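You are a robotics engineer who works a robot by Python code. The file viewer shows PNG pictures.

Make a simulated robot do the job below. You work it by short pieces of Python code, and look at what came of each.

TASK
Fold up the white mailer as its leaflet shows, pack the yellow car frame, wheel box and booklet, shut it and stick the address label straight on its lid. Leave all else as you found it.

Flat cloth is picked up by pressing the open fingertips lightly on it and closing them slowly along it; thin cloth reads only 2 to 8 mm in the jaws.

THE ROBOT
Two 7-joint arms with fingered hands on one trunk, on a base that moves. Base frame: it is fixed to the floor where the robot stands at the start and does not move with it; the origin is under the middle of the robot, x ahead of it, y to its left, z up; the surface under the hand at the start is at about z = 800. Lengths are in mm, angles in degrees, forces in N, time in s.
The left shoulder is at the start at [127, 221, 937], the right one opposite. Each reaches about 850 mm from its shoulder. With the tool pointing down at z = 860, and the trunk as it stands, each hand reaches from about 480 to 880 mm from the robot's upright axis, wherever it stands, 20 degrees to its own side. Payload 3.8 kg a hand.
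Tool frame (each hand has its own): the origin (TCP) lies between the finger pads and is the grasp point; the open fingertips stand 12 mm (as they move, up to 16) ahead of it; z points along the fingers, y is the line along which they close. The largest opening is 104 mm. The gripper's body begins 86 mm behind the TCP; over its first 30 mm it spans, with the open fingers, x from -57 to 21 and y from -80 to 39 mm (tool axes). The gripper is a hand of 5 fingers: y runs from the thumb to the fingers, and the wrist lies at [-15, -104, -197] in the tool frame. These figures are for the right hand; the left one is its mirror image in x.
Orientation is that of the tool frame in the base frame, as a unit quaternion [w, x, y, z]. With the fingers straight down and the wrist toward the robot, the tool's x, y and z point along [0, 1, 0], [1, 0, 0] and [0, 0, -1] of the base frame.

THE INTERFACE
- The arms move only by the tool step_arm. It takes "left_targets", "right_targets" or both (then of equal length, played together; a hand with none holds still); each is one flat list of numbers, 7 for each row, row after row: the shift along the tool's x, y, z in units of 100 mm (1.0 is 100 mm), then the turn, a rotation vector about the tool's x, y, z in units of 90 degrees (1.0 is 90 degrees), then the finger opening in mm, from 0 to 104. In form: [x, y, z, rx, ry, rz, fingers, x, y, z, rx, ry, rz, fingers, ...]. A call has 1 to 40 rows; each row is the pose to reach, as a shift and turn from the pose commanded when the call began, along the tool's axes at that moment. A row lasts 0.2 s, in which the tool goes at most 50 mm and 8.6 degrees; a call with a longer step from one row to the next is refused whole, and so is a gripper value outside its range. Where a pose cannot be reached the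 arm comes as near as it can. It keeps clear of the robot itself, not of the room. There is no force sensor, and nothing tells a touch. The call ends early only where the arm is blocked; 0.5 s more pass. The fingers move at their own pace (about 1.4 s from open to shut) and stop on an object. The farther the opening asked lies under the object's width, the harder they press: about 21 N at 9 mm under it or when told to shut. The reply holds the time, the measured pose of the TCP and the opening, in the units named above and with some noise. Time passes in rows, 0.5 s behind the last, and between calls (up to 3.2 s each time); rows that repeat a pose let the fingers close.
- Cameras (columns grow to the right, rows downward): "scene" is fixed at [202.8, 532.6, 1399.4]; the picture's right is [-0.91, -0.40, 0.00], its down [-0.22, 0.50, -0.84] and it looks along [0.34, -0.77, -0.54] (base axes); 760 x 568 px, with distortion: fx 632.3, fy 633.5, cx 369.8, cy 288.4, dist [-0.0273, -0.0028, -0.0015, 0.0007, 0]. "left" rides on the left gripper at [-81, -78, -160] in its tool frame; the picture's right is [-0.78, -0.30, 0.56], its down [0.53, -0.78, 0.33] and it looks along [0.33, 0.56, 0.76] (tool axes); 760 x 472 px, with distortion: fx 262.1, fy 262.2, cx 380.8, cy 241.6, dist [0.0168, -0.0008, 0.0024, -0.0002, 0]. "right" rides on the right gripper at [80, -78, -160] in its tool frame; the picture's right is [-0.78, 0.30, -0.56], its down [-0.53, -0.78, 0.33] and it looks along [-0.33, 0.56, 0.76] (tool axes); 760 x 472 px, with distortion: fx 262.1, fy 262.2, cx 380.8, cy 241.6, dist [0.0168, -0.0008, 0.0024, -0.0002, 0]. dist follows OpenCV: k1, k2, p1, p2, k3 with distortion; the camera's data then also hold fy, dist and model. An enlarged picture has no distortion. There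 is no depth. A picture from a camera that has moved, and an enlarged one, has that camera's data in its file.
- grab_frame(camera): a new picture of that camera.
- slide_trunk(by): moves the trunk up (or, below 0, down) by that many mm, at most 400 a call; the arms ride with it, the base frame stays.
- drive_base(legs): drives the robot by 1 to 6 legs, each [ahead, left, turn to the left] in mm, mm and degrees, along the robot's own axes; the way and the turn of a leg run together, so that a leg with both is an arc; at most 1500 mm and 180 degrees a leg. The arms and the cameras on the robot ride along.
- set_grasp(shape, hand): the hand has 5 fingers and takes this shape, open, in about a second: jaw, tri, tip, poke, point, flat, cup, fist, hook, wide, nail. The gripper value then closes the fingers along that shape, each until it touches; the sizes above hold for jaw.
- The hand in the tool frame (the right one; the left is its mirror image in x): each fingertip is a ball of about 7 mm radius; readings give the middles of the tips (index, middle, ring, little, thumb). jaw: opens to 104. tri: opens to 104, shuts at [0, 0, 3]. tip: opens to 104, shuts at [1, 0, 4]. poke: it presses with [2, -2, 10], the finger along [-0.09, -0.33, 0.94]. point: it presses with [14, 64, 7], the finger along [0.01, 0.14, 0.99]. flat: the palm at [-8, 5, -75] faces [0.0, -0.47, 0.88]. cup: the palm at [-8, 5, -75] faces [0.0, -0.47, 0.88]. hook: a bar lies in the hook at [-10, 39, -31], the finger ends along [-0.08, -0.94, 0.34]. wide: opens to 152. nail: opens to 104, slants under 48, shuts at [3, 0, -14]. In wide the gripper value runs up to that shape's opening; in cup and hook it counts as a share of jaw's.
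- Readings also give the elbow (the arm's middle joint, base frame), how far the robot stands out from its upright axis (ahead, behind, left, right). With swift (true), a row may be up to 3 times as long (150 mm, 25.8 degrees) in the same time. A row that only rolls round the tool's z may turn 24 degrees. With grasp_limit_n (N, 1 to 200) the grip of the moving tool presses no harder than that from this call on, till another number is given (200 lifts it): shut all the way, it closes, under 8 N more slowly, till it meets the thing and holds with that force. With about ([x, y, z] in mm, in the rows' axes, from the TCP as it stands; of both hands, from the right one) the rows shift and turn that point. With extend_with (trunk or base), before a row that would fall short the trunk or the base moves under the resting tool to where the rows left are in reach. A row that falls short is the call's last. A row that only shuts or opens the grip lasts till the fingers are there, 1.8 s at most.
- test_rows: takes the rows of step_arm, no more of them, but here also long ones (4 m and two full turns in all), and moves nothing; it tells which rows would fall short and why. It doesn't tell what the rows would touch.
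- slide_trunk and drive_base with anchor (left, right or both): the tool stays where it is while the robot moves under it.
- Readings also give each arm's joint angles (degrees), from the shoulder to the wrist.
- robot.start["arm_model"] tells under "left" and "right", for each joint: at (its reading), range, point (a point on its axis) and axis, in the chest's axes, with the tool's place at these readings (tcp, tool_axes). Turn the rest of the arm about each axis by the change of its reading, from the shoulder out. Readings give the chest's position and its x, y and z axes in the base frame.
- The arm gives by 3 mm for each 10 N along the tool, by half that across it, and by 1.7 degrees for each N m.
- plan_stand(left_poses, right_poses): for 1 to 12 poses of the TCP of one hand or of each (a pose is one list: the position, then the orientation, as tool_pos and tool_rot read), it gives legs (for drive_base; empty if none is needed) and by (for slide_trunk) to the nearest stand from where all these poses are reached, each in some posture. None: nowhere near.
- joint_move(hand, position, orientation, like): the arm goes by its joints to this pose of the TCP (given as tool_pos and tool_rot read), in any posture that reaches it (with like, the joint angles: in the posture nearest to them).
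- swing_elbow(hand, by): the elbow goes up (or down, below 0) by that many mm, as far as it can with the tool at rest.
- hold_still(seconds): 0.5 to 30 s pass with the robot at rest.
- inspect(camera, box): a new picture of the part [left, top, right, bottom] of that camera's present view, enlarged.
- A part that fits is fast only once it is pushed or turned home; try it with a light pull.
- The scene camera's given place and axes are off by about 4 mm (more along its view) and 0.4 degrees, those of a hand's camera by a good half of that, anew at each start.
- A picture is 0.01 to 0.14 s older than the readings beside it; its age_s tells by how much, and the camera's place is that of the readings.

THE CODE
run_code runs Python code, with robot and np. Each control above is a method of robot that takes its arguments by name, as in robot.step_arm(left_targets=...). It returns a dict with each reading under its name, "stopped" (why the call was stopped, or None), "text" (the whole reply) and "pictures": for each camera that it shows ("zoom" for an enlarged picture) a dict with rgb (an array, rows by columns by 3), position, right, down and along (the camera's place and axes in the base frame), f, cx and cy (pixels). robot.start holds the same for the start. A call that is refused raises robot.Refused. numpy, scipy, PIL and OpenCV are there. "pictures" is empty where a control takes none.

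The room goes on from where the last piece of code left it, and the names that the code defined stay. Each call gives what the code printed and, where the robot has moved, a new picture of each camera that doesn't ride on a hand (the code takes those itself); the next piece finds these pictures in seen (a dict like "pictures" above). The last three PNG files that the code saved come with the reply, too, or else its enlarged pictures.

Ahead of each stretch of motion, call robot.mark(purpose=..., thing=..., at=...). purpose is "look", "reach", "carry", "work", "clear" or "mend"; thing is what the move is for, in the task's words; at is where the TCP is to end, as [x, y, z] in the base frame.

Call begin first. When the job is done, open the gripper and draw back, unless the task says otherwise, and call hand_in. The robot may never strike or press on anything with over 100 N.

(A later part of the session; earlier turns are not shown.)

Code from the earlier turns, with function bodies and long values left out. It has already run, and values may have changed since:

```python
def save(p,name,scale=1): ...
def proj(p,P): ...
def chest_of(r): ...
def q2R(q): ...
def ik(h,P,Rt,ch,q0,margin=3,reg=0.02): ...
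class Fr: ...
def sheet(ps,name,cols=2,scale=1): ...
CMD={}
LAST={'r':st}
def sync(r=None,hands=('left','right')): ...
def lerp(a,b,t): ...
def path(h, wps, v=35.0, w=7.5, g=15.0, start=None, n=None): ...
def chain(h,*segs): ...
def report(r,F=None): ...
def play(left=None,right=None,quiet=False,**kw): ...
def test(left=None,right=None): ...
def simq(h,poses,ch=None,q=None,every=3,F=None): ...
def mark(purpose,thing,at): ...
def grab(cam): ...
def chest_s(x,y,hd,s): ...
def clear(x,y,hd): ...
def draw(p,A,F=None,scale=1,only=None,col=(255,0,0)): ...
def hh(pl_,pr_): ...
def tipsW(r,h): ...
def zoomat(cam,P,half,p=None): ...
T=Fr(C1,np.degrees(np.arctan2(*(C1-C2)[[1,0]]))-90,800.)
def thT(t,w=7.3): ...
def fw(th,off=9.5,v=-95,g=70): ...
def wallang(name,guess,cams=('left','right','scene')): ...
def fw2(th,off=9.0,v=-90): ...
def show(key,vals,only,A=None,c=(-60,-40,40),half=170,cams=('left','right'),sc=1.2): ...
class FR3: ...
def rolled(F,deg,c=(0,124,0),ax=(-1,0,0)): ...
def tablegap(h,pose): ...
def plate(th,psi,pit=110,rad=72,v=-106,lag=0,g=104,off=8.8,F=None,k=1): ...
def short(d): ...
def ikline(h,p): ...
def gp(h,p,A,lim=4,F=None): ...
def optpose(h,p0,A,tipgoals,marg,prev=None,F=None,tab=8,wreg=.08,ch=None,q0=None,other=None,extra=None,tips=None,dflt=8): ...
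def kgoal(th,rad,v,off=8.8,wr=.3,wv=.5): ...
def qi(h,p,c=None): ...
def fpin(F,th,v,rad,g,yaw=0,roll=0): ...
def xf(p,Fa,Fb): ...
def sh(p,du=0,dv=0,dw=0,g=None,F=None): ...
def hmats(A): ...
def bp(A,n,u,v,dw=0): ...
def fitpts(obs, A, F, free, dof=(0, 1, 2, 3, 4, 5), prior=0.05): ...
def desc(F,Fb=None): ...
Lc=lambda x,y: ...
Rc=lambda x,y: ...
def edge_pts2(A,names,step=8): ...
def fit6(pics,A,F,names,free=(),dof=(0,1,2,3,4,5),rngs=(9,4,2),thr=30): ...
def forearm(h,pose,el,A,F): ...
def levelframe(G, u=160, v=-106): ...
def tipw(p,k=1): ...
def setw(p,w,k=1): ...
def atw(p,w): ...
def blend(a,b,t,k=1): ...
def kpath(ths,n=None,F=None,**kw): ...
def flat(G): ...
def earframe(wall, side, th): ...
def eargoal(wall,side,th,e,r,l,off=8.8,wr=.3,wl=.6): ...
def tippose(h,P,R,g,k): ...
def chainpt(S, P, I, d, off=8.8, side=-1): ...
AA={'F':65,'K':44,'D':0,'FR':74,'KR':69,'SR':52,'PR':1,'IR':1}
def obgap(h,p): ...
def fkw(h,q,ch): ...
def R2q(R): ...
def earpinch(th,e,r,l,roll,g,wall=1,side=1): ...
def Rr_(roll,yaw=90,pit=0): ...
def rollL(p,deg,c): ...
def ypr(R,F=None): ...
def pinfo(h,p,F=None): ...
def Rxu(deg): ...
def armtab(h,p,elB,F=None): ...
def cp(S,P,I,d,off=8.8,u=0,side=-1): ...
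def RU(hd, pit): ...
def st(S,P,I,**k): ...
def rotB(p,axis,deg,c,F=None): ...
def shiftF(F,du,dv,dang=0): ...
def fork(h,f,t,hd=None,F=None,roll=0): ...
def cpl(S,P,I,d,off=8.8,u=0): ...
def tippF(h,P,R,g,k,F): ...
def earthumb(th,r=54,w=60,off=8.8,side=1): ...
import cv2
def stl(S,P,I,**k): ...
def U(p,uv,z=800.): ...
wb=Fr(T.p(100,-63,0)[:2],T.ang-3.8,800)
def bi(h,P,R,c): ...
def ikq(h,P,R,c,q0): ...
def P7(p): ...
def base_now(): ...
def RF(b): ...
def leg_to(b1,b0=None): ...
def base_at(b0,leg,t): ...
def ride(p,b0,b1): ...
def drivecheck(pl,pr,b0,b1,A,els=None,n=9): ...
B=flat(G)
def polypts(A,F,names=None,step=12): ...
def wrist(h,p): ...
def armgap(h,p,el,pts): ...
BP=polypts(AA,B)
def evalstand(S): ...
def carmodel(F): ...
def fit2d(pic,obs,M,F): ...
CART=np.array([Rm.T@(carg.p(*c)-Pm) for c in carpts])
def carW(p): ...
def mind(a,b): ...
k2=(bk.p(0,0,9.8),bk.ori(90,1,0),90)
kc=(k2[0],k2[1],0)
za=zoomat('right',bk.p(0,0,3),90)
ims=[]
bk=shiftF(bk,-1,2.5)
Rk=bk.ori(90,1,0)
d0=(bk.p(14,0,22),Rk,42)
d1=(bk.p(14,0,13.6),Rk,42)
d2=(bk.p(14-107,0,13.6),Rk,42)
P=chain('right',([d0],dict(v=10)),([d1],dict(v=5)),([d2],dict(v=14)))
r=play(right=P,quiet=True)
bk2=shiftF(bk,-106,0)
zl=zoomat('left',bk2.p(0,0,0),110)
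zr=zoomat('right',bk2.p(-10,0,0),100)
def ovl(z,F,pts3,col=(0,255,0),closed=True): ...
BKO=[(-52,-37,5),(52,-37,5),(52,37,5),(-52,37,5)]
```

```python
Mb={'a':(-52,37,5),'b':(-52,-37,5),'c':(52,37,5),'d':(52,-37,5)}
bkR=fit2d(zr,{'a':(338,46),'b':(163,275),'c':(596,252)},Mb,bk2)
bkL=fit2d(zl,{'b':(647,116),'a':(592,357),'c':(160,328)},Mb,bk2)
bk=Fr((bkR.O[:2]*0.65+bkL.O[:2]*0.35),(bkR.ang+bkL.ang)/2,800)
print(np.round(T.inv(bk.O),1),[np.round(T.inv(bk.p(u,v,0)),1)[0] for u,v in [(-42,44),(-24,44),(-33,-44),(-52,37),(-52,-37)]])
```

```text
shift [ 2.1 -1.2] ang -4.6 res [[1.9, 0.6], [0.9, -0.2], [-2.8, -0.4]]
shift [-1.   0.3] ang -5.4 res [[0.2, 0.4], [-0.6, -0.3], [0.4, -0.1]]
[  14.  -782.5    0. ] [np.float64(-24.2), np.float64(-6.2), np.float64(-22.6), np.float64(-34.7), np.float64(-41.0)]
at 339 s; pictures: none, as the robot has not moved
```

```python
Rk=bk.ori(90,1,0)
e0=sh(CMD['right'],0,0,11,g=52,F=bk)
e1=(bk.p(-18,0,26),Rk,84); e2=(bk.p(-36,0,20),Rk,92); e3=(bk.p(-36,0,5.3),Rk,92)
P=chain('right',([e0,e1,e2],dict(v=16,g=14)),([e3],dict(v=7)))
print(len(P),test(right=P)[:22])
mark('reach','booklet',e3[0])
r=play(right=P+[P[-1]],quiet=True); report(r,bk)
print(np.round([bk.inv(t) for t in tipsW(r,'right')],1))
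z1=zoomat('right',bk.p(-20,0,0),90)
ec=(e3[0],e3[1],0)
r=play(right=[ec]*4,grasp_limit_n=10,quiet=True); report(r,bk)
print(np.round([bk.inv(t) for t in tipsW(r,'right')],1))
sheet([z1,zoomat('right',bk.p(-20,0,0),90),zoomat('left',bk.p(-20,0,0),90),zoomat('scene',bk.p(-20,0,10),80)],'z.png',2)
```

```text
every row is in reach
right fingertips at the last pose, as now bent (base frame): [[234.0, -580.0, 802.0], [250.0, -583.0, 802.0], [259.0, -622.0, 861.0], [270.0, -626.0, 868.0], [229.0, -637.0, 802.0]]
8 every row is in reach

left uvw [ 30.1 223.8 235. ] err [-2.3  0.8  1. ] ang 0.2 open 57.1 q [82, 42, -32, 120, 69, -97, 28] elb [-96. 556. 182.]
right uvw [-37.7   1.8   6.6] err [-1.7  1.8  1.3] ang 0.2 open 94.1 q [64, 42, -43, 99, 96, -90, -59] elb [-320. -219.  113.]
[[-45.9  54.7   4. ]
 [-29.   54.7   3.7]
 [-12.1  -5.8  61.1]
 [ -1.7  -8.7  68.2]
 [-37.9 -52.1   2.1]]
left uvw [ 30.  223.8 235. ] err [-2.4  0.8  1. ] ang 0.1 open 57.4 q [82, 42, -32, 120, 69, -97, 28] elb [-96. 556. 182.]
right uvw [-37.8   1.8   6.9] err [-1.8  1.8  1.6] ang 0.1 open 70.6 q [64, 42, -43, 99, 96, -90, -59] elb [-320. -219.  113.]
[[-45.6  31.6   3. ]
 [-28.8  32.6   3.4]
 [-13.   -7.4  66.3]
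 [ -1.8  -7.2  73.3]
 [-38.  -52.1   2.5]]
at 344 s; pictures: scene, z.png
```

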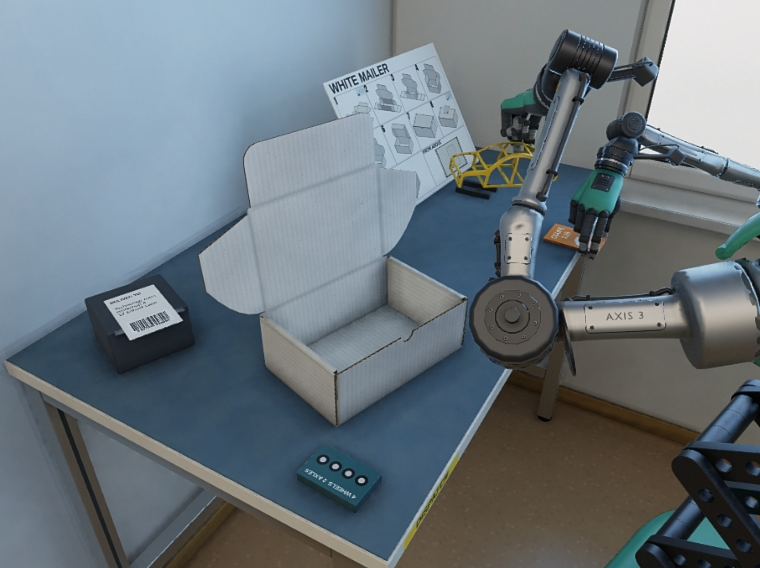

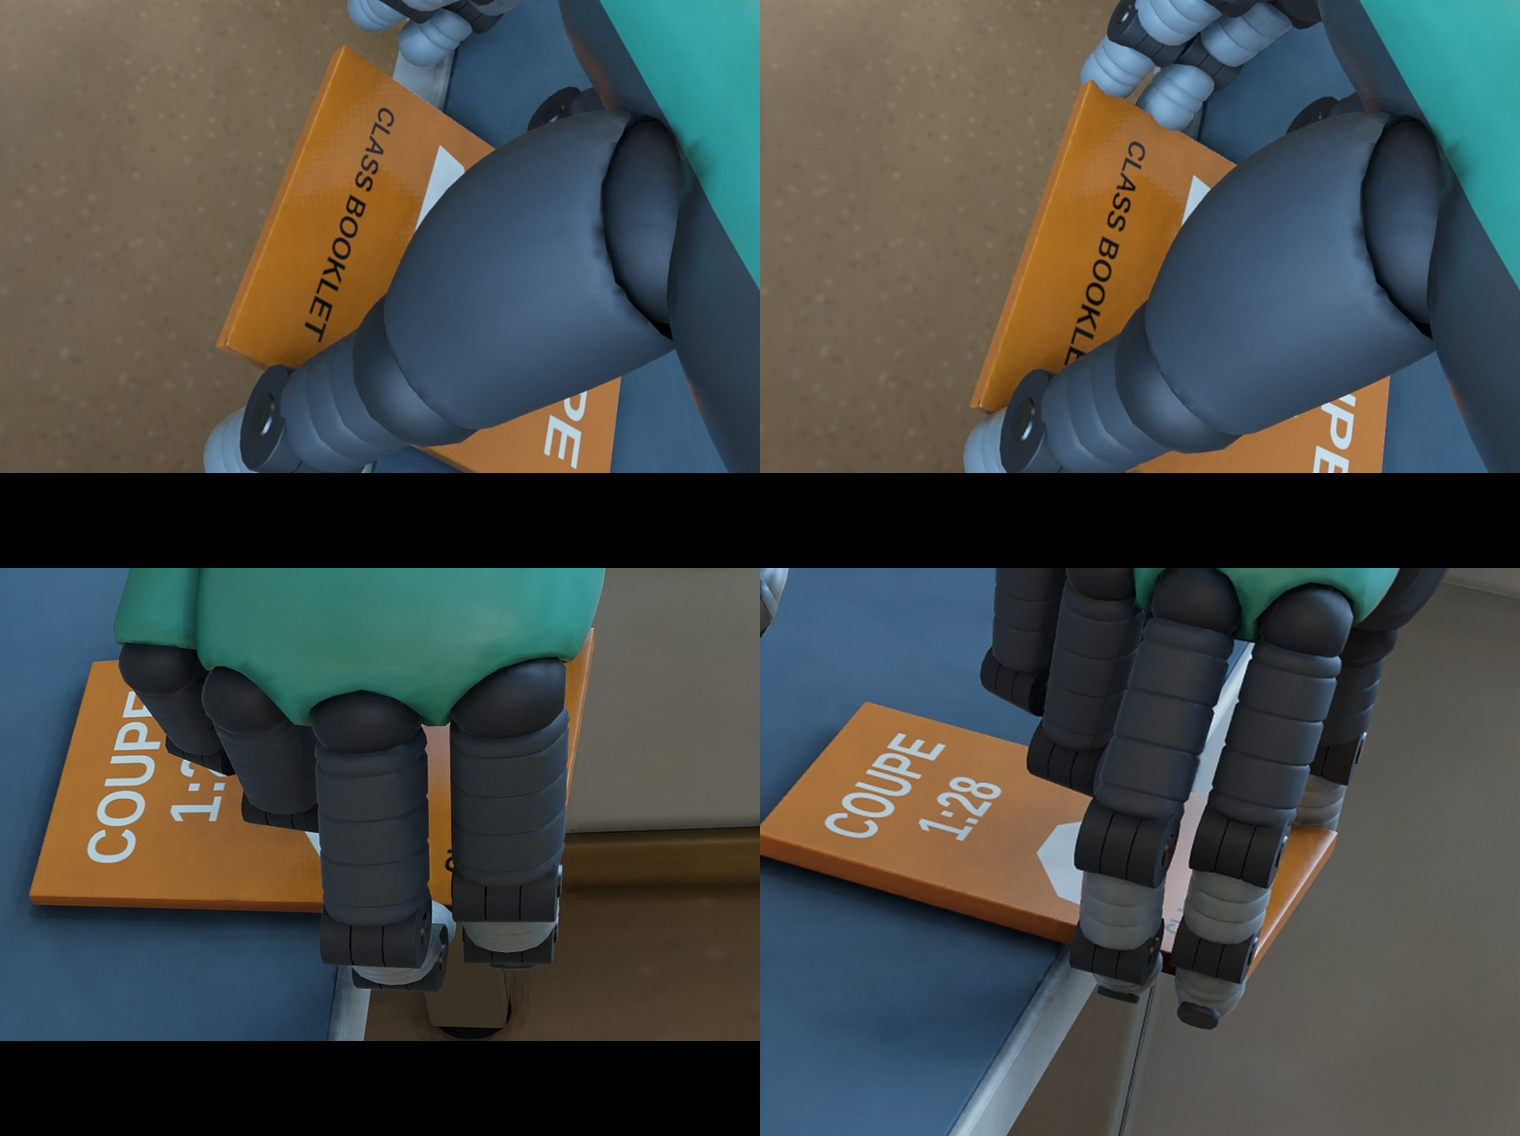

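```python
mark('carry','booklet',B.p(-50,50,40))
P=chain('right',([sh(ec,0,0,10,F=bk)],dict(v=4)),([sh(ec,22,0,24,F=bk)],dict(v=9)))
r=play(right=P,quiet=True); report(r,bk)
print(np.round([bk.inv(t) for t in tipsW(r,'right')],1))
bkh=shiftF(bk,22,-10)
zs_=[zoomat('right',bkh.p(-10,0,24),90),zoomat('left',bkh.p(-10,0,24),90),zoomat('scene',bkh.p(-10,0,30),80)]
sheet([ovl(z,bkh,[(a,b,29) for a,b,_ in BKO]) for z in zs_],'z.png',2)
```

```text
left uvw [ 30.  223.8 235. ] err [-2.4  0.8  1. ] ang 0.3 open 57.4 q [82, 42, -32, 120, 69, -97, 28] elb [-96. 556. 182.]
right uvw [-16.8   1.3  29. ] err [-2.8  1.3 -0.3] ang 0.0 open 69.4 q [69, 38, -43, 93, 96, -93, -59] elb [-298. -210.  124.]
[[-24.7  31.1  25.1]
 [ -7.9  32.2  25.5]
 [  7.9  -4.1  94.9]
 [ 20.3  -5.3  99.4]
 [-17.  -52.6  24.6]]
at 346 s; pictures: scene, z.png
```

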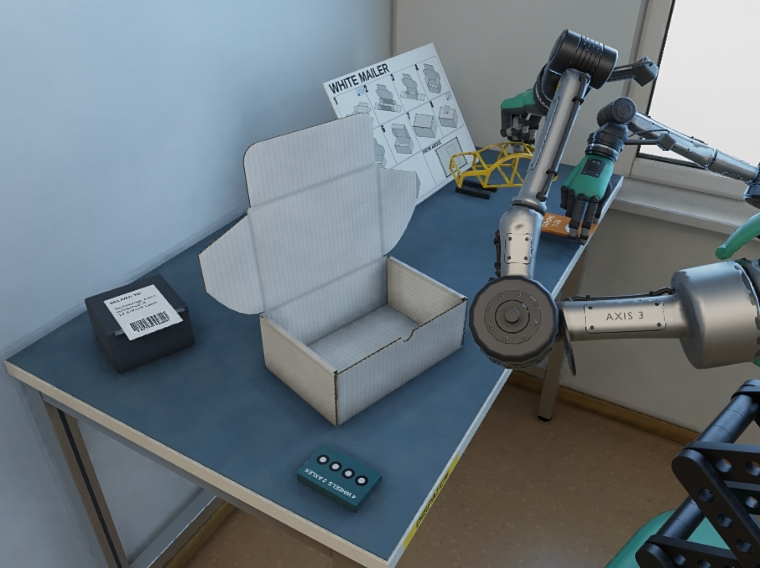

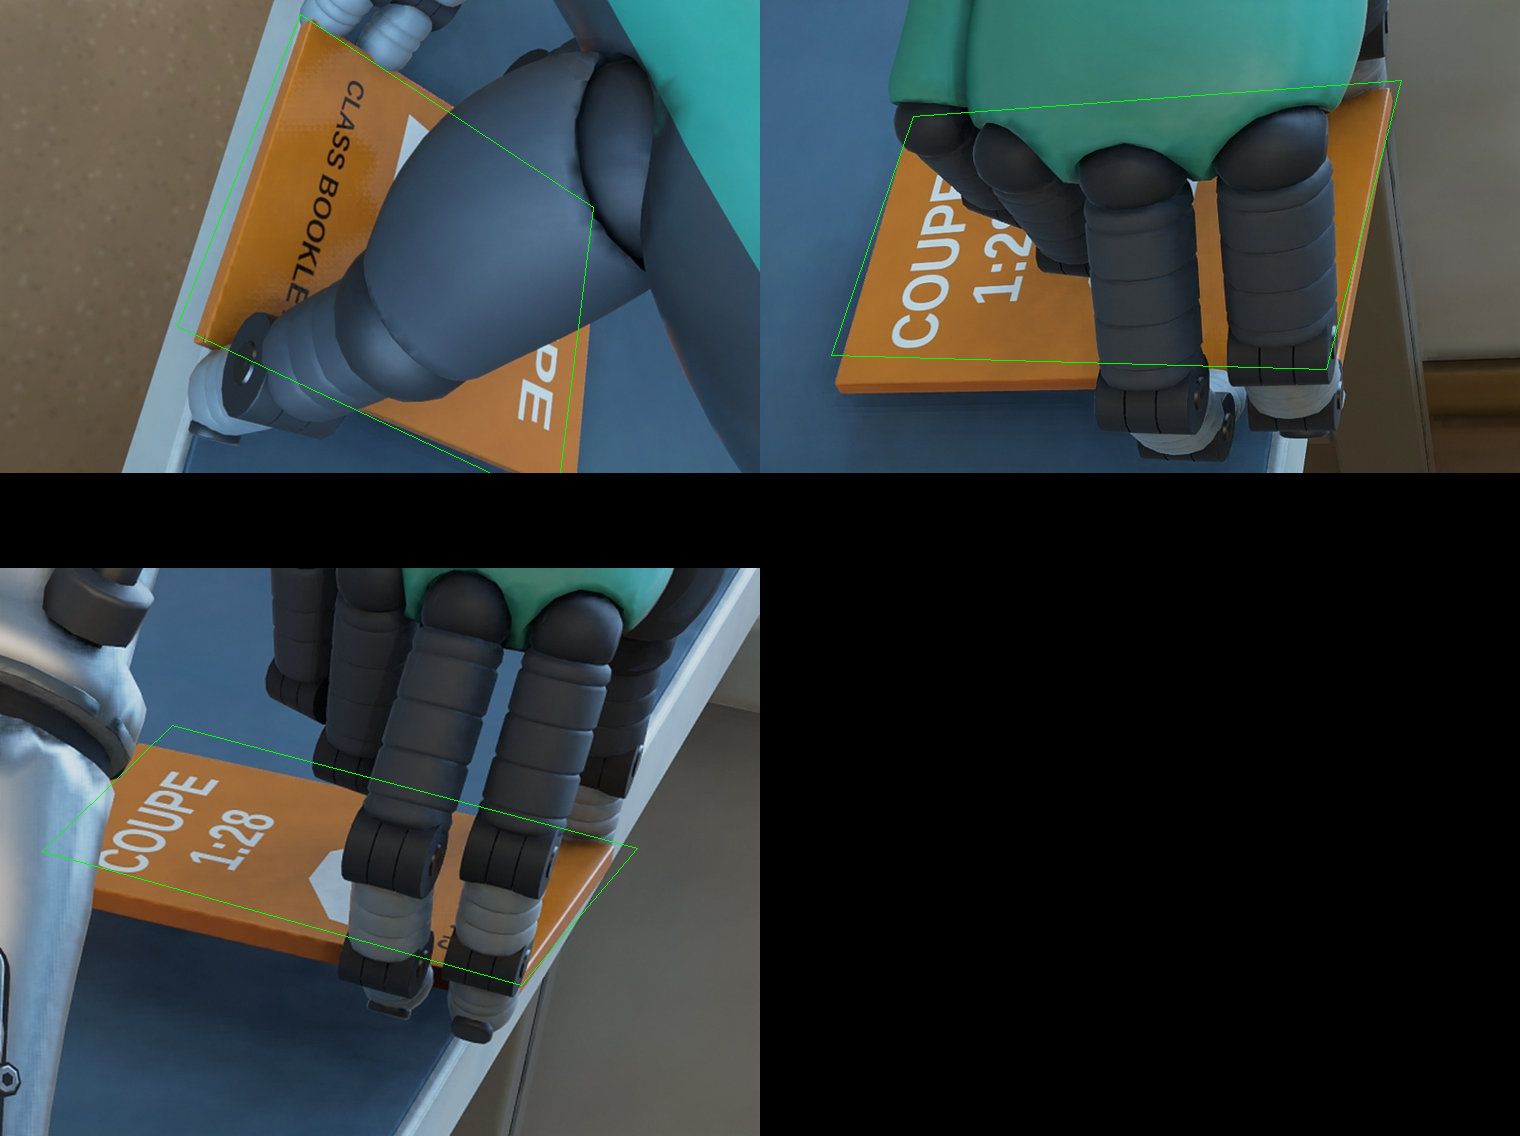

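```python
b2=base_now(); F2=RF(b2)
qL=np.array(LAST['r']['left_joint angles']); qR=np.array(LAST['r']['right_joint angles'])
S2=(*B.p(-600,-15,0)[:2],B.ang); print(np.round(S2),clear(*S2))
c2=chest_s(*S2,90)
print('car',ikq('left',B.p(14,-68,27),B.ori(0,2,0),c2,qL))
print('wb pick',ikq('left',wb.p(0,0,11),wb.ori(0,1,0),c2,qL),ikq('left',wb.p(0,0,11),wb.ori(-90,1,0),c2,qL))
print('wb place',ikq('left',B.p(-38,48,14),B.ori(-90,1,0),c2,qL))
print('bk place',ikq('right',B.p(-52,58,36),B.ori(90,1,0),c2,qR))
r_=LAST['r']; Pm=np.array(r_['right_tool_pos']); Rm=q2R(r_['right_tool_rot'])
BKT=np.array([Rm.T@(bkh.p(u,v,w)-Pm) for u,v,w in [(-51,-38,23),(53,-38,18),(53,36,18),(-51,36,23)]])
def bkW(p): return np.array([p[0]+p[1]@c for c in BKT])
tr=(F2.p(535,-195,70),F2.ori(92,1,0),0)
sR=ik('right',tr[0],tr[1],chest_of(r_),qR); eR=sR[-1]; eL=np.array(r_['left_elbow']); tl=CMD['left']
leg=leg_to(S2); print(leg,np.round(sR[0]))
for t in np.linspace(0,1,7):
    b=base_at(b2,leg,t); L=ride(tl,b2,b); R_=ride(tr,b2,b)
    print(np.round(b),clear(*b),armgap('left',L,ride((eL,np.eye(3),0),b2,b)[0],BP),mind(carW(L),BP),gp('left',(L[0],L[1],60),AA,40),'R',np.round(T.inv(bkW(R_).mean(0))),mind(bkW(R_),BP),gp('right',(R_[0],R_[1],84),AA,40),np.round(T.inv(ride((eR,np.eye(3),0),b2,b)[0])))
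R_=ride(tr,b2,S2); print(hh((B.p(14,-68,27),B.ori(0,2,0),70),(R_[0],R_[1],84)),hh((B.p(0,-68,140),B.ori(0,2,0),70),(R_[0],R_[1],84)))
```

```text
[-51.  93. -24.] (135, 187)
car ([80, 9, -63, 86, 26, -91, 60], 0.0, [23.0, 10.0, 129.0])
wb pick ([51, 60, -43, 141, 34, -97, 73], 1.7, [-59.0, 272.0, 127.0]) ([35, 54, -14, 120, 88, -84, -38], 0.0, [-87.0, 269.0, 88.0])
wb place ([68, 26, -40, 85, 81, -88, -48], 0.0, [13.0, 112.0, 100.0])
bk place ([78, 13, -53, 80, 79, -81, -36], 0.0, [-133.0, -469.0, 127.0])
[-58.02686023402302, 399.34136686266913, 0.624602853036226] [ 70.  47. -37.  91.  99. -94. -56.]
[-162. -295.  -24.] (320, 253) 99 53 {} R [  28. -886.   61.] 409 {} [-327. -993.  144.]
[-143. -230.  -24.] (267, 242) 107 50 {} R [  41. -818.   61.] 344 {} [-315. -926.  144.]
[-125. -166.  -24.] (219, 231) 116 61 {} R [  53. -751.   61.] 281 {} [-303. -860.  144.]
[-106. -101.  -24.] (180, 219) 136 72 {} R [  65. -684.   61.] 221 {} [-290. -793.  144.]
[-88. -36. -24.] (152, 208) 174 82 {} R [  77. -617.   61.] 166 {} [-278. -727.  144.]
[-69.  28. -24.] (139, 197) 221 87 {} R [  88. -550.   61.] 117 {} [-266. -660.  144.]
[-51.  93. -24.] (135, 187) 267 97 {} R [ 100. -482.   61.] 61 {'f1-F': 36, 'f0-F': 33, 'f2-FR': 27, 'f1-FR': 26, 'f0-FR': 31, 'f3-FR': 31, 'f2-SR': 24, 'f1-SR': 22, 'f0-SR': 28, 'f3-SR': 27, 'f2-PR': 24, 'f1-PR': 22, 'f0-PR': 29, 'f3-PR': 27, 'f2-IR': 32, 'f1-IR': 30, 'f0-IR': 36, 'f3-IR': 35} [-255. -594.  144.]
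(13, np.str_('cam'), np.str_('palm')) (72, np.str_('th'), np.str_('f1'))
at 346 s; pictures: none, as the robot has not moved
```

```python
S2=(*B.p(-625,-15,0)[:2],B.ang)
tr=(F2.p(560,-245,70),F2.ori(90,1,0),0)
P=path('right',[tr],v=14,w=4)
print(len(P),test(right=P)[:22],[np.round(T.inv(bkW(p).mean(0))).tolist() for p in P[::3]])
R_=ride(tr,b2,S2); print(hh((B.p(14,-68,27),B.ori(0,2,0),70),(R_[0],R_[1],84)))
r=play(right=P,quiet=True); report(r,T)
leg=leg_to(S2); print(leg)
if r['right_opening']>60:
    mark('carry','yellow car frame',B.p(14,-68,27))
    r=robot.drive_base(legs=[leg]); LAST['r']=r; sync(r)
    CMD['left']=(CMD['left'][0],CMD['left'][1],0); CMD['right']=(CMD['right'][0],CMD['right'][1],0)
    print(r['stopped'],base_now()); report(r,B)
    pics=[zoomat('scene',B.p(0,0,130),290),grab('right'),grab('left')]
    G,An=fit6(pics,AA,B,['F','WL','WR','T'],('F','K'),dof=(0,1,5),rngs=(10,5,2))
    print(desc(G,B),{k:round(float(v),1) for k,v in An.items()})
    sheet([pics[0],draw(pics[0],An,G),draw(pics[1],An,G),draw(pics[2],An,G)],'z.png',2)
```

```text
every row is in reach
right fingertips at the last pose, as now bent (base frame): [[250.0, -719.0, 867.0], [266.0, -725.0, 867.0], [265.0, -764.0, 937.0], [275.0, -770.0, 942.0], [222.0, -798.0, 867.0]]
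11 every row is in reach
 [[38.0, -810.0, 24.0], [38.0, -850.0, 36.0], [37.0, -889.0, 47.0], [36.0, -929.0, 58.0]]
(56, np.str_('cam'), np.str_('palm'))
left uvw [  62.7 -562.1  235. ] err [-2.3  0.9  1. ] ang 0.2 open 57.4 q [82, 42, -32, 120, 69, -97, 28] elb [ -34. -220.  182.]
right uvw [-7.000e-01 -9.179e+02  6.990e+01] err [-2.4  0.  -0.1] ang 0.3 open 70.8 q [72, 48, -35, 82, 98, -97, -62] elb [-329. -997.  149.]
[-83.0266126501883, 399.2050996588836, 0.624602853036226]
None [-75.3 106.9 -23.5]
left uvw [-118.1  101.8  235. ] err [0. 0. 0.] ang 0.0 open 57.4 q [82, 42, -32, 120, 69, -97, 28] elb [-322.  393.  184.]
right uvw [ -64.3 -255.5   70.1] err [0. 0. 0.] ang 0.0 open 70.9 q [72, 47, -35, 82, 98, -98, -62] elb [-355. -435.  152.]
fit6 n [72, 37, 44] med 0.47 [-3.   0.3  0.   1.6 -0.7] {'F': 87.9, 'K': 84.7}
origin [-3.   0.3  0. ] rot(u,v,w) [0. 0. 0.]
None {'F': 87.9, 'K': 84.7, 'D': 0.0, 'FR': 90.0, 'KR': 90.0, 'SR': 90.0, 'PR': 90.0, 'IR': 90.0, 'FL': 90.0, 'KL': 90.0, 'SL': 90.0, 'PL': 90.0, 'IL': 90.0}
at 352 s; pictures: scene, z.png
```

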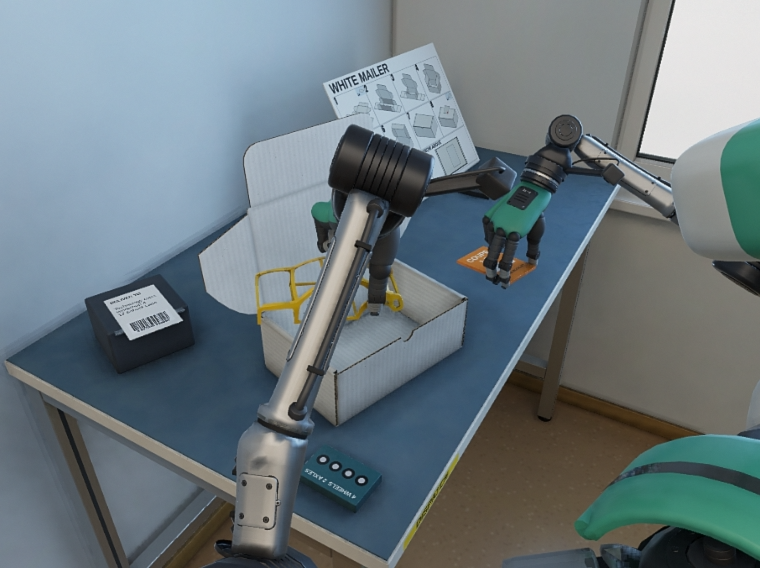

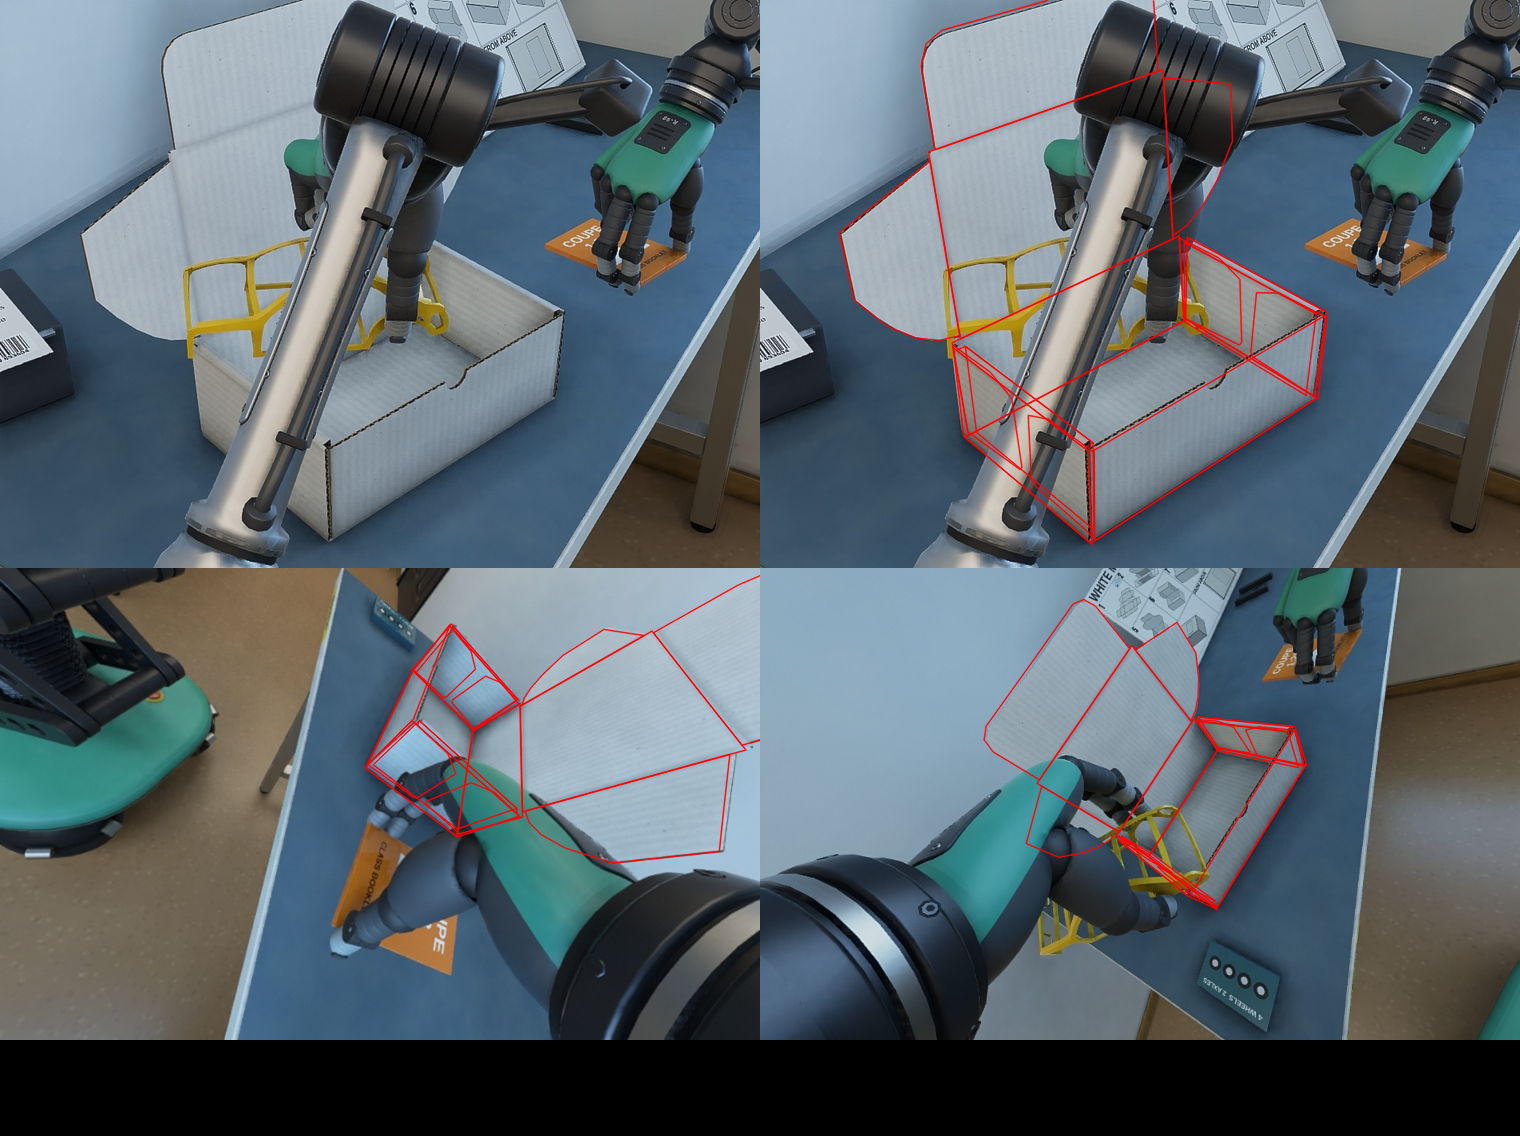

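```python
B=shiftF(B,-2,0.2); AA.update(F=87,K=85); BP=polypts(AA,B)
print(LAST['r']['left_fingertips'],np.round(CART.min(0)),np.round(CART.max(0)))
for pit in (2,8):
    for u in (8,14,20):
        p=(B.p(u,-70,27.5),B.ori(0,pit,0),74)
        print(pit,u,{k:v for k,v in gp('left',p,AA,8).items() if not k.startswith(('f2','f3'))},np.round([B.inv(x) for x in carW(p)]).min(0),np.round([B.inv(x) for x in carW(p)]).max(0))
zl=zoomat('left',CMD['left'][0]+CMD['left'][1]@np.array([20,0,5]),110)
r_=LAST['r']; pm=(np.array(r_['left_tool_pos']),q2R(r_['left_tool_rot']))
im=zl['rgb'].copy()
for x in carW(pm):
    uv=np.ravel(proj(zl,x)); cv2.circle(im,(int(uv[0]),int(uv[1])),4,(255,0,0),1)
save(dict(zl,rgb=im),'z.png')
```

```text
[[-8.4, 34.7, 4.1], [8.9, 36.6, 4.2], [25.9, -4.1, -65.3], [36.6, -4.7, -71.1], [0.7, -38.1, 3.2]] [-35. -34. -21.] [117.  31.  26.]
2 8 {} [ -25. -105.    3.] [39. 47. 48.]
2 14 {'f1-K': 5} [ -19. -105.    3.] [45. 47. 48.]
2 20 {'f1-K': -1} [ -13. -105.    3.] [51. 47. 48.]
8 8 {'th-base': 8} [ -25. -105.    0.] [42. 47. 50.]
8 14 {'th-base': 8} [ -19. -105.    0.] [48. 47. 50.]
8 20 {'th-base': 8, 'f1-K': 4} [ -13. -105.    0.] [54. 47. 50.]
at 352 s; pictures: z.png
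```

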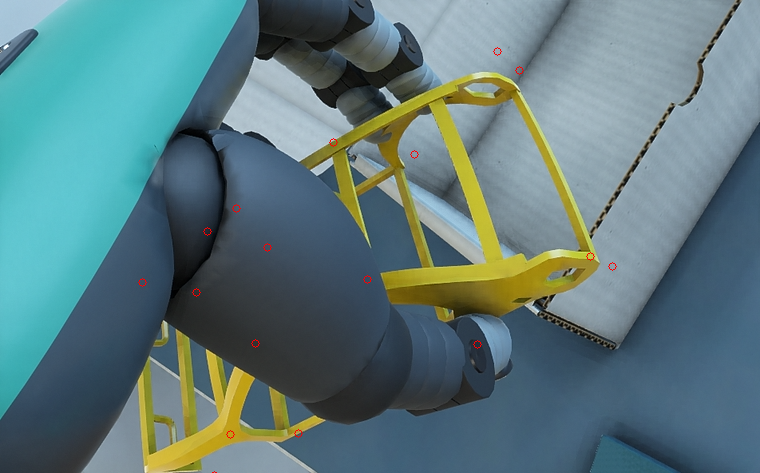

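```python
Rp=B.ori(-10,3,0)
cp0=(B.p(-12,-52,150),B.ori(-13,5,0),0)
cp1=(B.p(10,-65,85),Rp,0)
cp2=(B.p(14,-66,40),Rp,0)
cp3=(B.p(14,-66,27.6),Rp,0)
print(np.round([B.inv(x) for x in carW(cp3)],1).min(0),np.round([B.inv(x) for x in carW(cp3)],1).max(0),gp('left',(cp3[0],Rp,72),AA,8))
P=chain('left',([cp0,cp1,cp2],dict(v=24,w=5)),([cp3],dict(v=5)))
for p in P: print(np.round(B.inv(p[0])),mind(carW(p),BP),{k:v for k,v in gp('left',(p[0],p[1],60),AA,8).items()},hh((p[0],p[1],60),(CMD['right'][0],CMD['right'][1],84))[0])
print(test(left=P)[:22])
```

```text
[ -24.8 -106.1    2.5] [65.4 54.9 48.6] {'f2-K': 5, 'f1-K': 5}
[-104.   84.  226.] 115 {} 269
[-93.  67. 216.] 103 {} 249
[-81.  50. 207.] 90 {} 231
[-70.  33. 197.] 80 {} 212
[-58.  16. 188.] 71 {} 195
[-46.  -1. 178.] 62 {} 179
[-35. -18. 169.] 54 {} 163
[-23. -36. 159.] 53 {} 148
[-12. -52. 149.] 50 {} 135
[ -4. -56. 128.] 30 {} 131
[  3. -61. 107.] 16 {} 120
[ 10. -65.  85.] 13 {} 100
[ 12. -65.  63.] 30 {} 86
[ 14. -66.  40.] 20 {'f1-K': 7} 75
[ 14. -66.  36.] 18 {'f2-K': 8, 'f1-K': 7} 73
[ 14. -66.  32.] 15 {'f2-K': 7, 'f1-K': 6} 72
[ 14. -66.  28.] 13 {'f2-K': 7, 'f1-K': 6} 71
every row is in reach
left fingertips at the last pose, as now bent (base frame): [[513.0, -226.0, 826.0], [523.0, -213.0, 826.0], [496.0, -175.0, 893.0], [501.0, -165.0, 899.0], [457.0, -178.0, 823.0]]
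every row is in reach
at 352 s; pictures: scene
```

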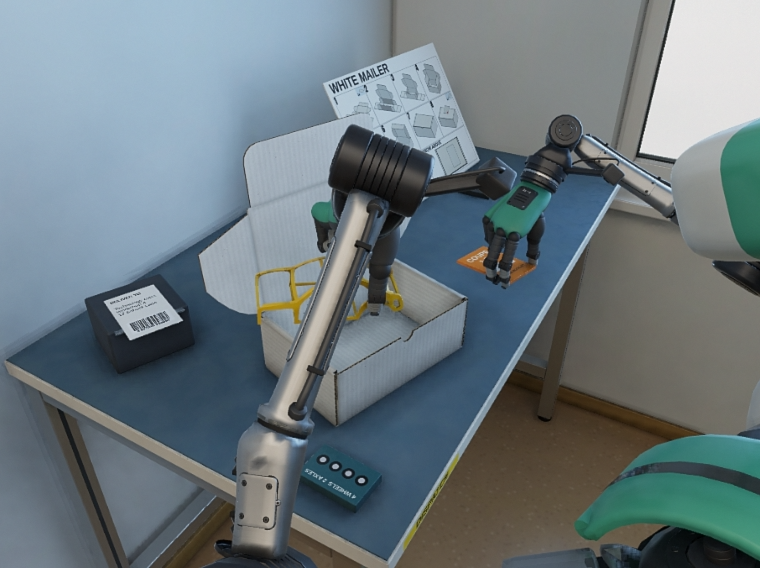

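```python
mark('carry','yellow car frame',cp3[0])
r=play(left=P)
zs_=[zoomat('scene',B.p(0,-20,30),150),zoomat('left',B.p(10,-60,20),130)]
sheet(zs_+[draw(z,AA) for z in zs_],'z.png',2)
```

```text
left uvw [ 14.2 -64.4  28.6] err [0.2 1.6 1. ] ang 0.3 open 57.4 q [80, 10, -63, 83, 31, -81, 50] elb [-267.  242.  138.]
right uvw [ -62.4 -255.5   70.3] err [-0.1  0.2  0.2] ang 0.0 open 70.2 q [71, 47, -35, 82, 98, -97, -62] elb [-349. -436.  153.]
at 356 s; pictures: scene, z.png
```

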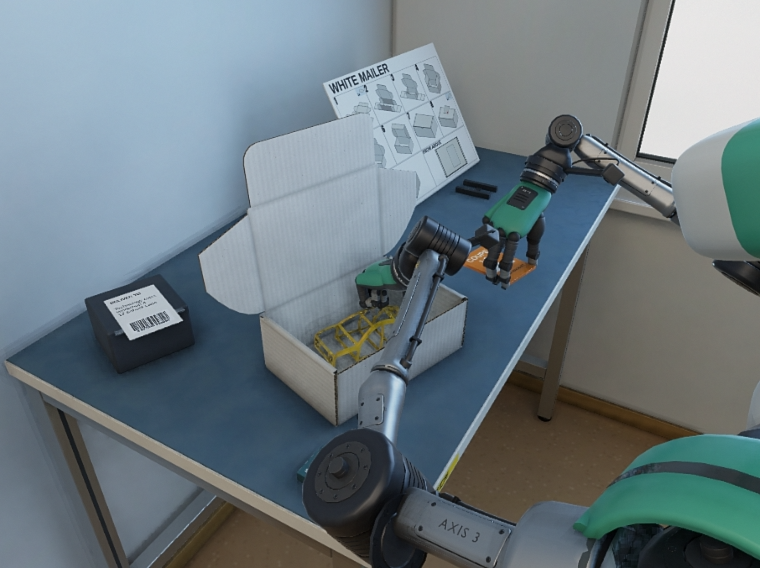

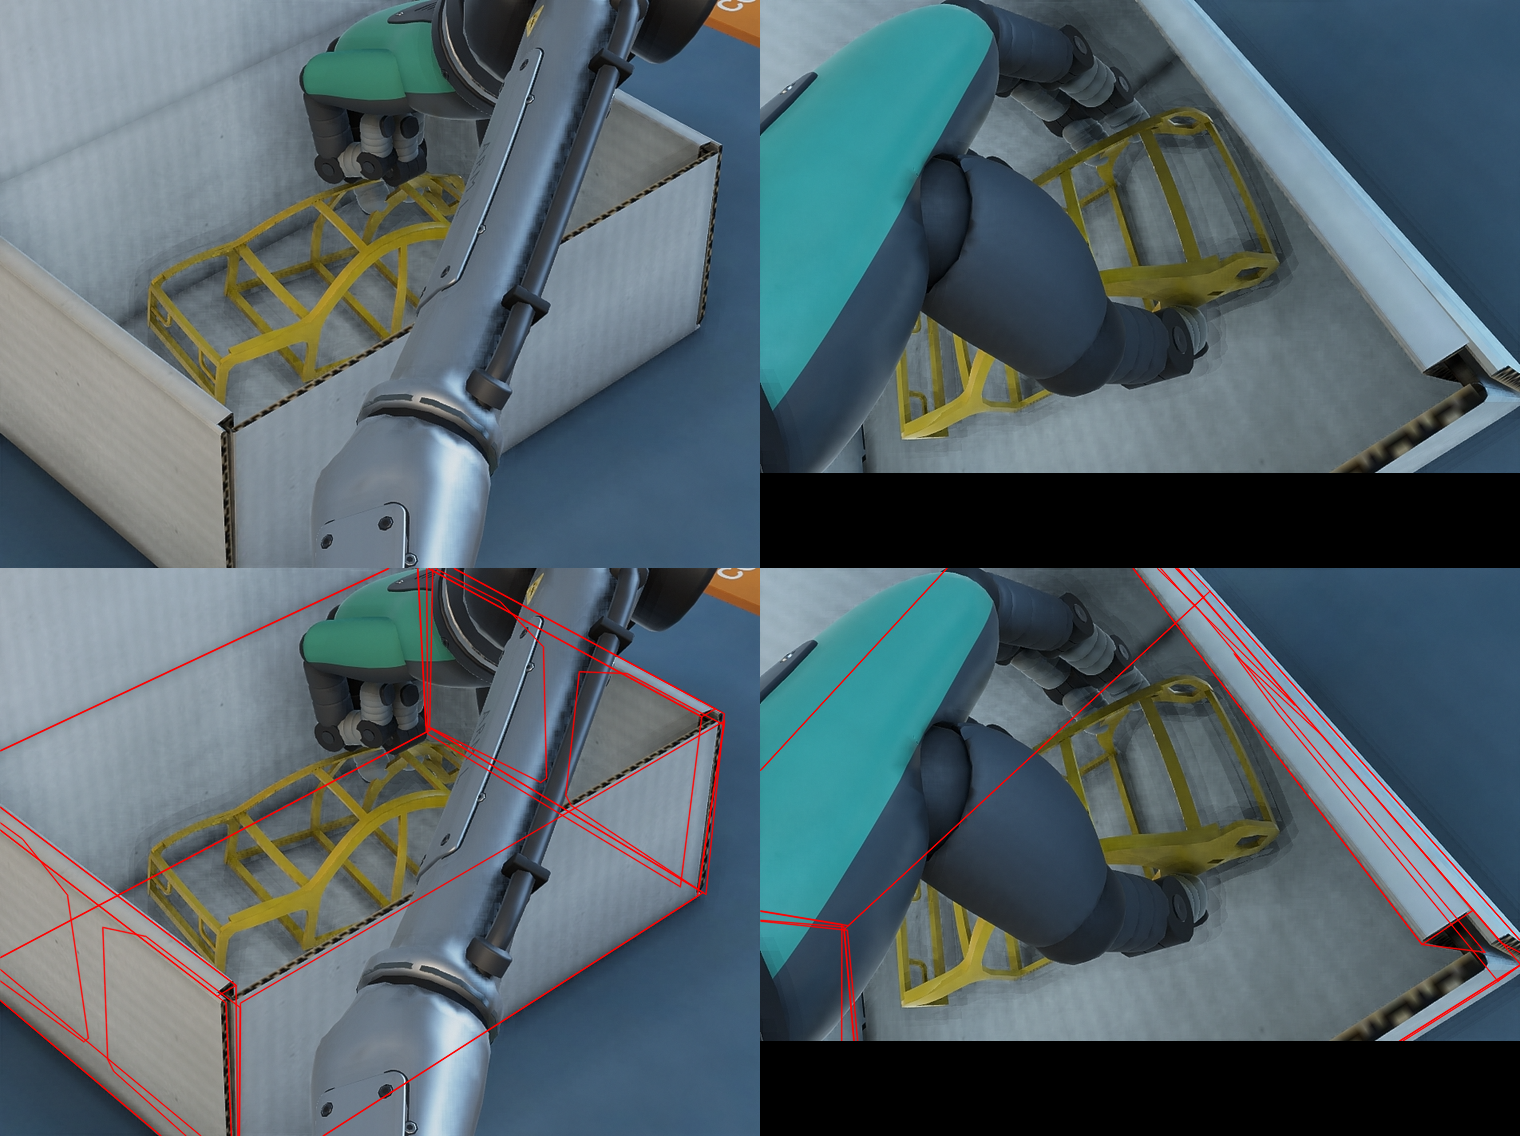

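```python
o1=sh(CMD['left'],-1,0,0,g=77)
o2=sh(o1,-3,2,50); o3=(B.p(-15,-30,125),B.ori(-6,3,0),84)
pre=(wb.p(0,0,62),wb.ori(0,2,0),102)
o4=(B.p(-110,130,120),lerp(o3,pre,0.7)[1],100)
mark('clear','yellow car frame',o3[0])
Pa=chain('left',([o1],dict(v=5,g=30)))+[o1]*1
Pa+=path('left',[o2],v=18,start=o1)
r=play(left=Pa,quiet=True); report(r)
z0=zoomat('left',B.p(10,-40,20),130)
P=path('left',[o3,o4,pre],v=36,w=6,g=10)
print([gp('left',p,AA,8) for p in P]); simq('left',P,every=4); print(test(left=P)[:22])
save(z0,'z.png')
```

```text
left uvw [  9.2 -62.5  78.2] err [-0.8  1.5  0.6] ang 0.3 open 76.9 q [85, 11, -61, 85, 34, -86, 49] elb [-262.  239.  159.]
right uvw [ -62.4 -255.4   70.3] err [-0.1  0.3  0.2] ang 0.0 open 68.2 q [72, 47, -35, 82, 98, -97, -62] elb [-349. -436.  153.]
[{}, {}, {}, {}, {}, {}, {}, {}, {}, {}]
0 [86, 13, -59, 90, 36, -91, 51] 0.0 0.0 [-259.  251.  166.]
4 [80, 30, -52, 114, 39, -105, 59] 0.0 0.0 [-291.  337.  153.]
8 [66, 51, -44, 134, 41, -105, 68] 0.0 0.0 [-370.  425.  140.]
9 [61, 57, -43, 138, 40, -102, 71] 0.0 0.0 [-397.  444.  141.]
every row is in reach
left fingertips at the last pose, as now bent (base frame): [[481.0, 73.0, 859.0], [484.0, 91.0, 859.0], [433.0, 116.0, 916.0], [433.0, 127.0, 923.0], [392.0, 98.0, 857.0]]
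every row is in reach
at 359 s; pictures: scene, z.png
```

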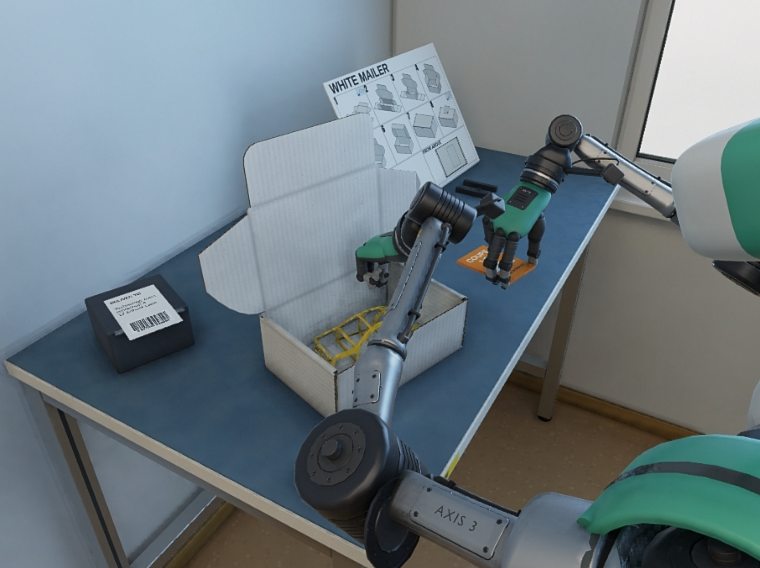

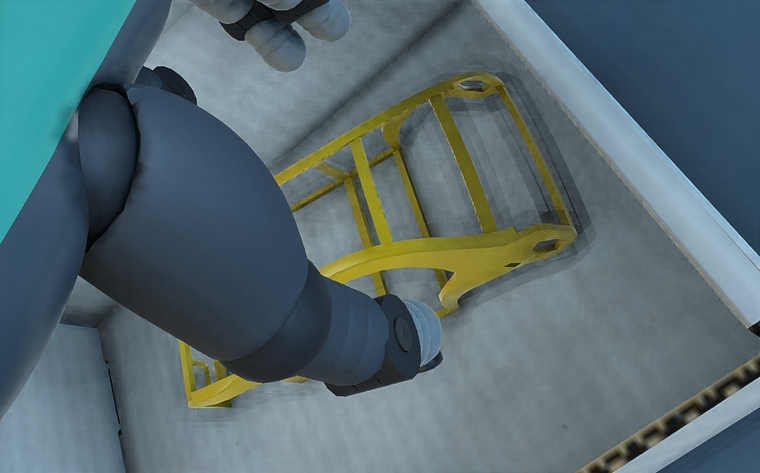

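```python
mark('reach','wheel box',wb.p(0,0,12))
r=play(left=P,quiet=True); report(r,wb)
WBO=[(-42,-27,15),(42,-27,15),(42,27,15),(-42,27,15)]
zl=zoomat('left',wb.p(0,0,10),80); zs_=zoomat('scene',B.p(0,0,30),150)
pr_=(np.array(r['right_tool_pos']),q2R(r['right_tool_rot']))
zr=zoomat('right',pr_[0],80); zs2=zoomat('scene',pr_[0],80)
def ovlW(z,pts,col=(0,255,0)):
    im=z['rgb'].copy(); q=np.array([np.ravel(proj(z,c)) for c in pts]); cv2.polylines(im,[np.round(q).astype(np.int32)],True,col,1); return dict(z,rgb=im)
sheet([ovl(zl,wb,WBO),ovlW(zr,bkW(pr_)),zs_,ovlW(zs2,bkW(pr_))],'z.png',2)
print(r['right_fingertips'])
```

```text
left uvw [ 2.3  1.3 61.9] err [ 2.3  1.3 -0.1] ang 0.2 open 98.6 q [63, 58, -44, 138, 41, -101, 72] elb [-178.  320.  146.]
right uvw [ -18.8 -442.7   70. ] err [ 0.1  0.  -0.1] ang 0.0 open 68.8 q [72, 48, -35, 82, 98, -98, -62] elb [-340. -546.  150.]
[[8.2, 29.8, 4.7], [-9.3, 30.5, 4.8], [-24.7, -4.2, -66.0], [-37.1, -5.3, -70.5], [-0.9, -54.7, 3.2]]
at 361 s; pictures: scene, z.png
```

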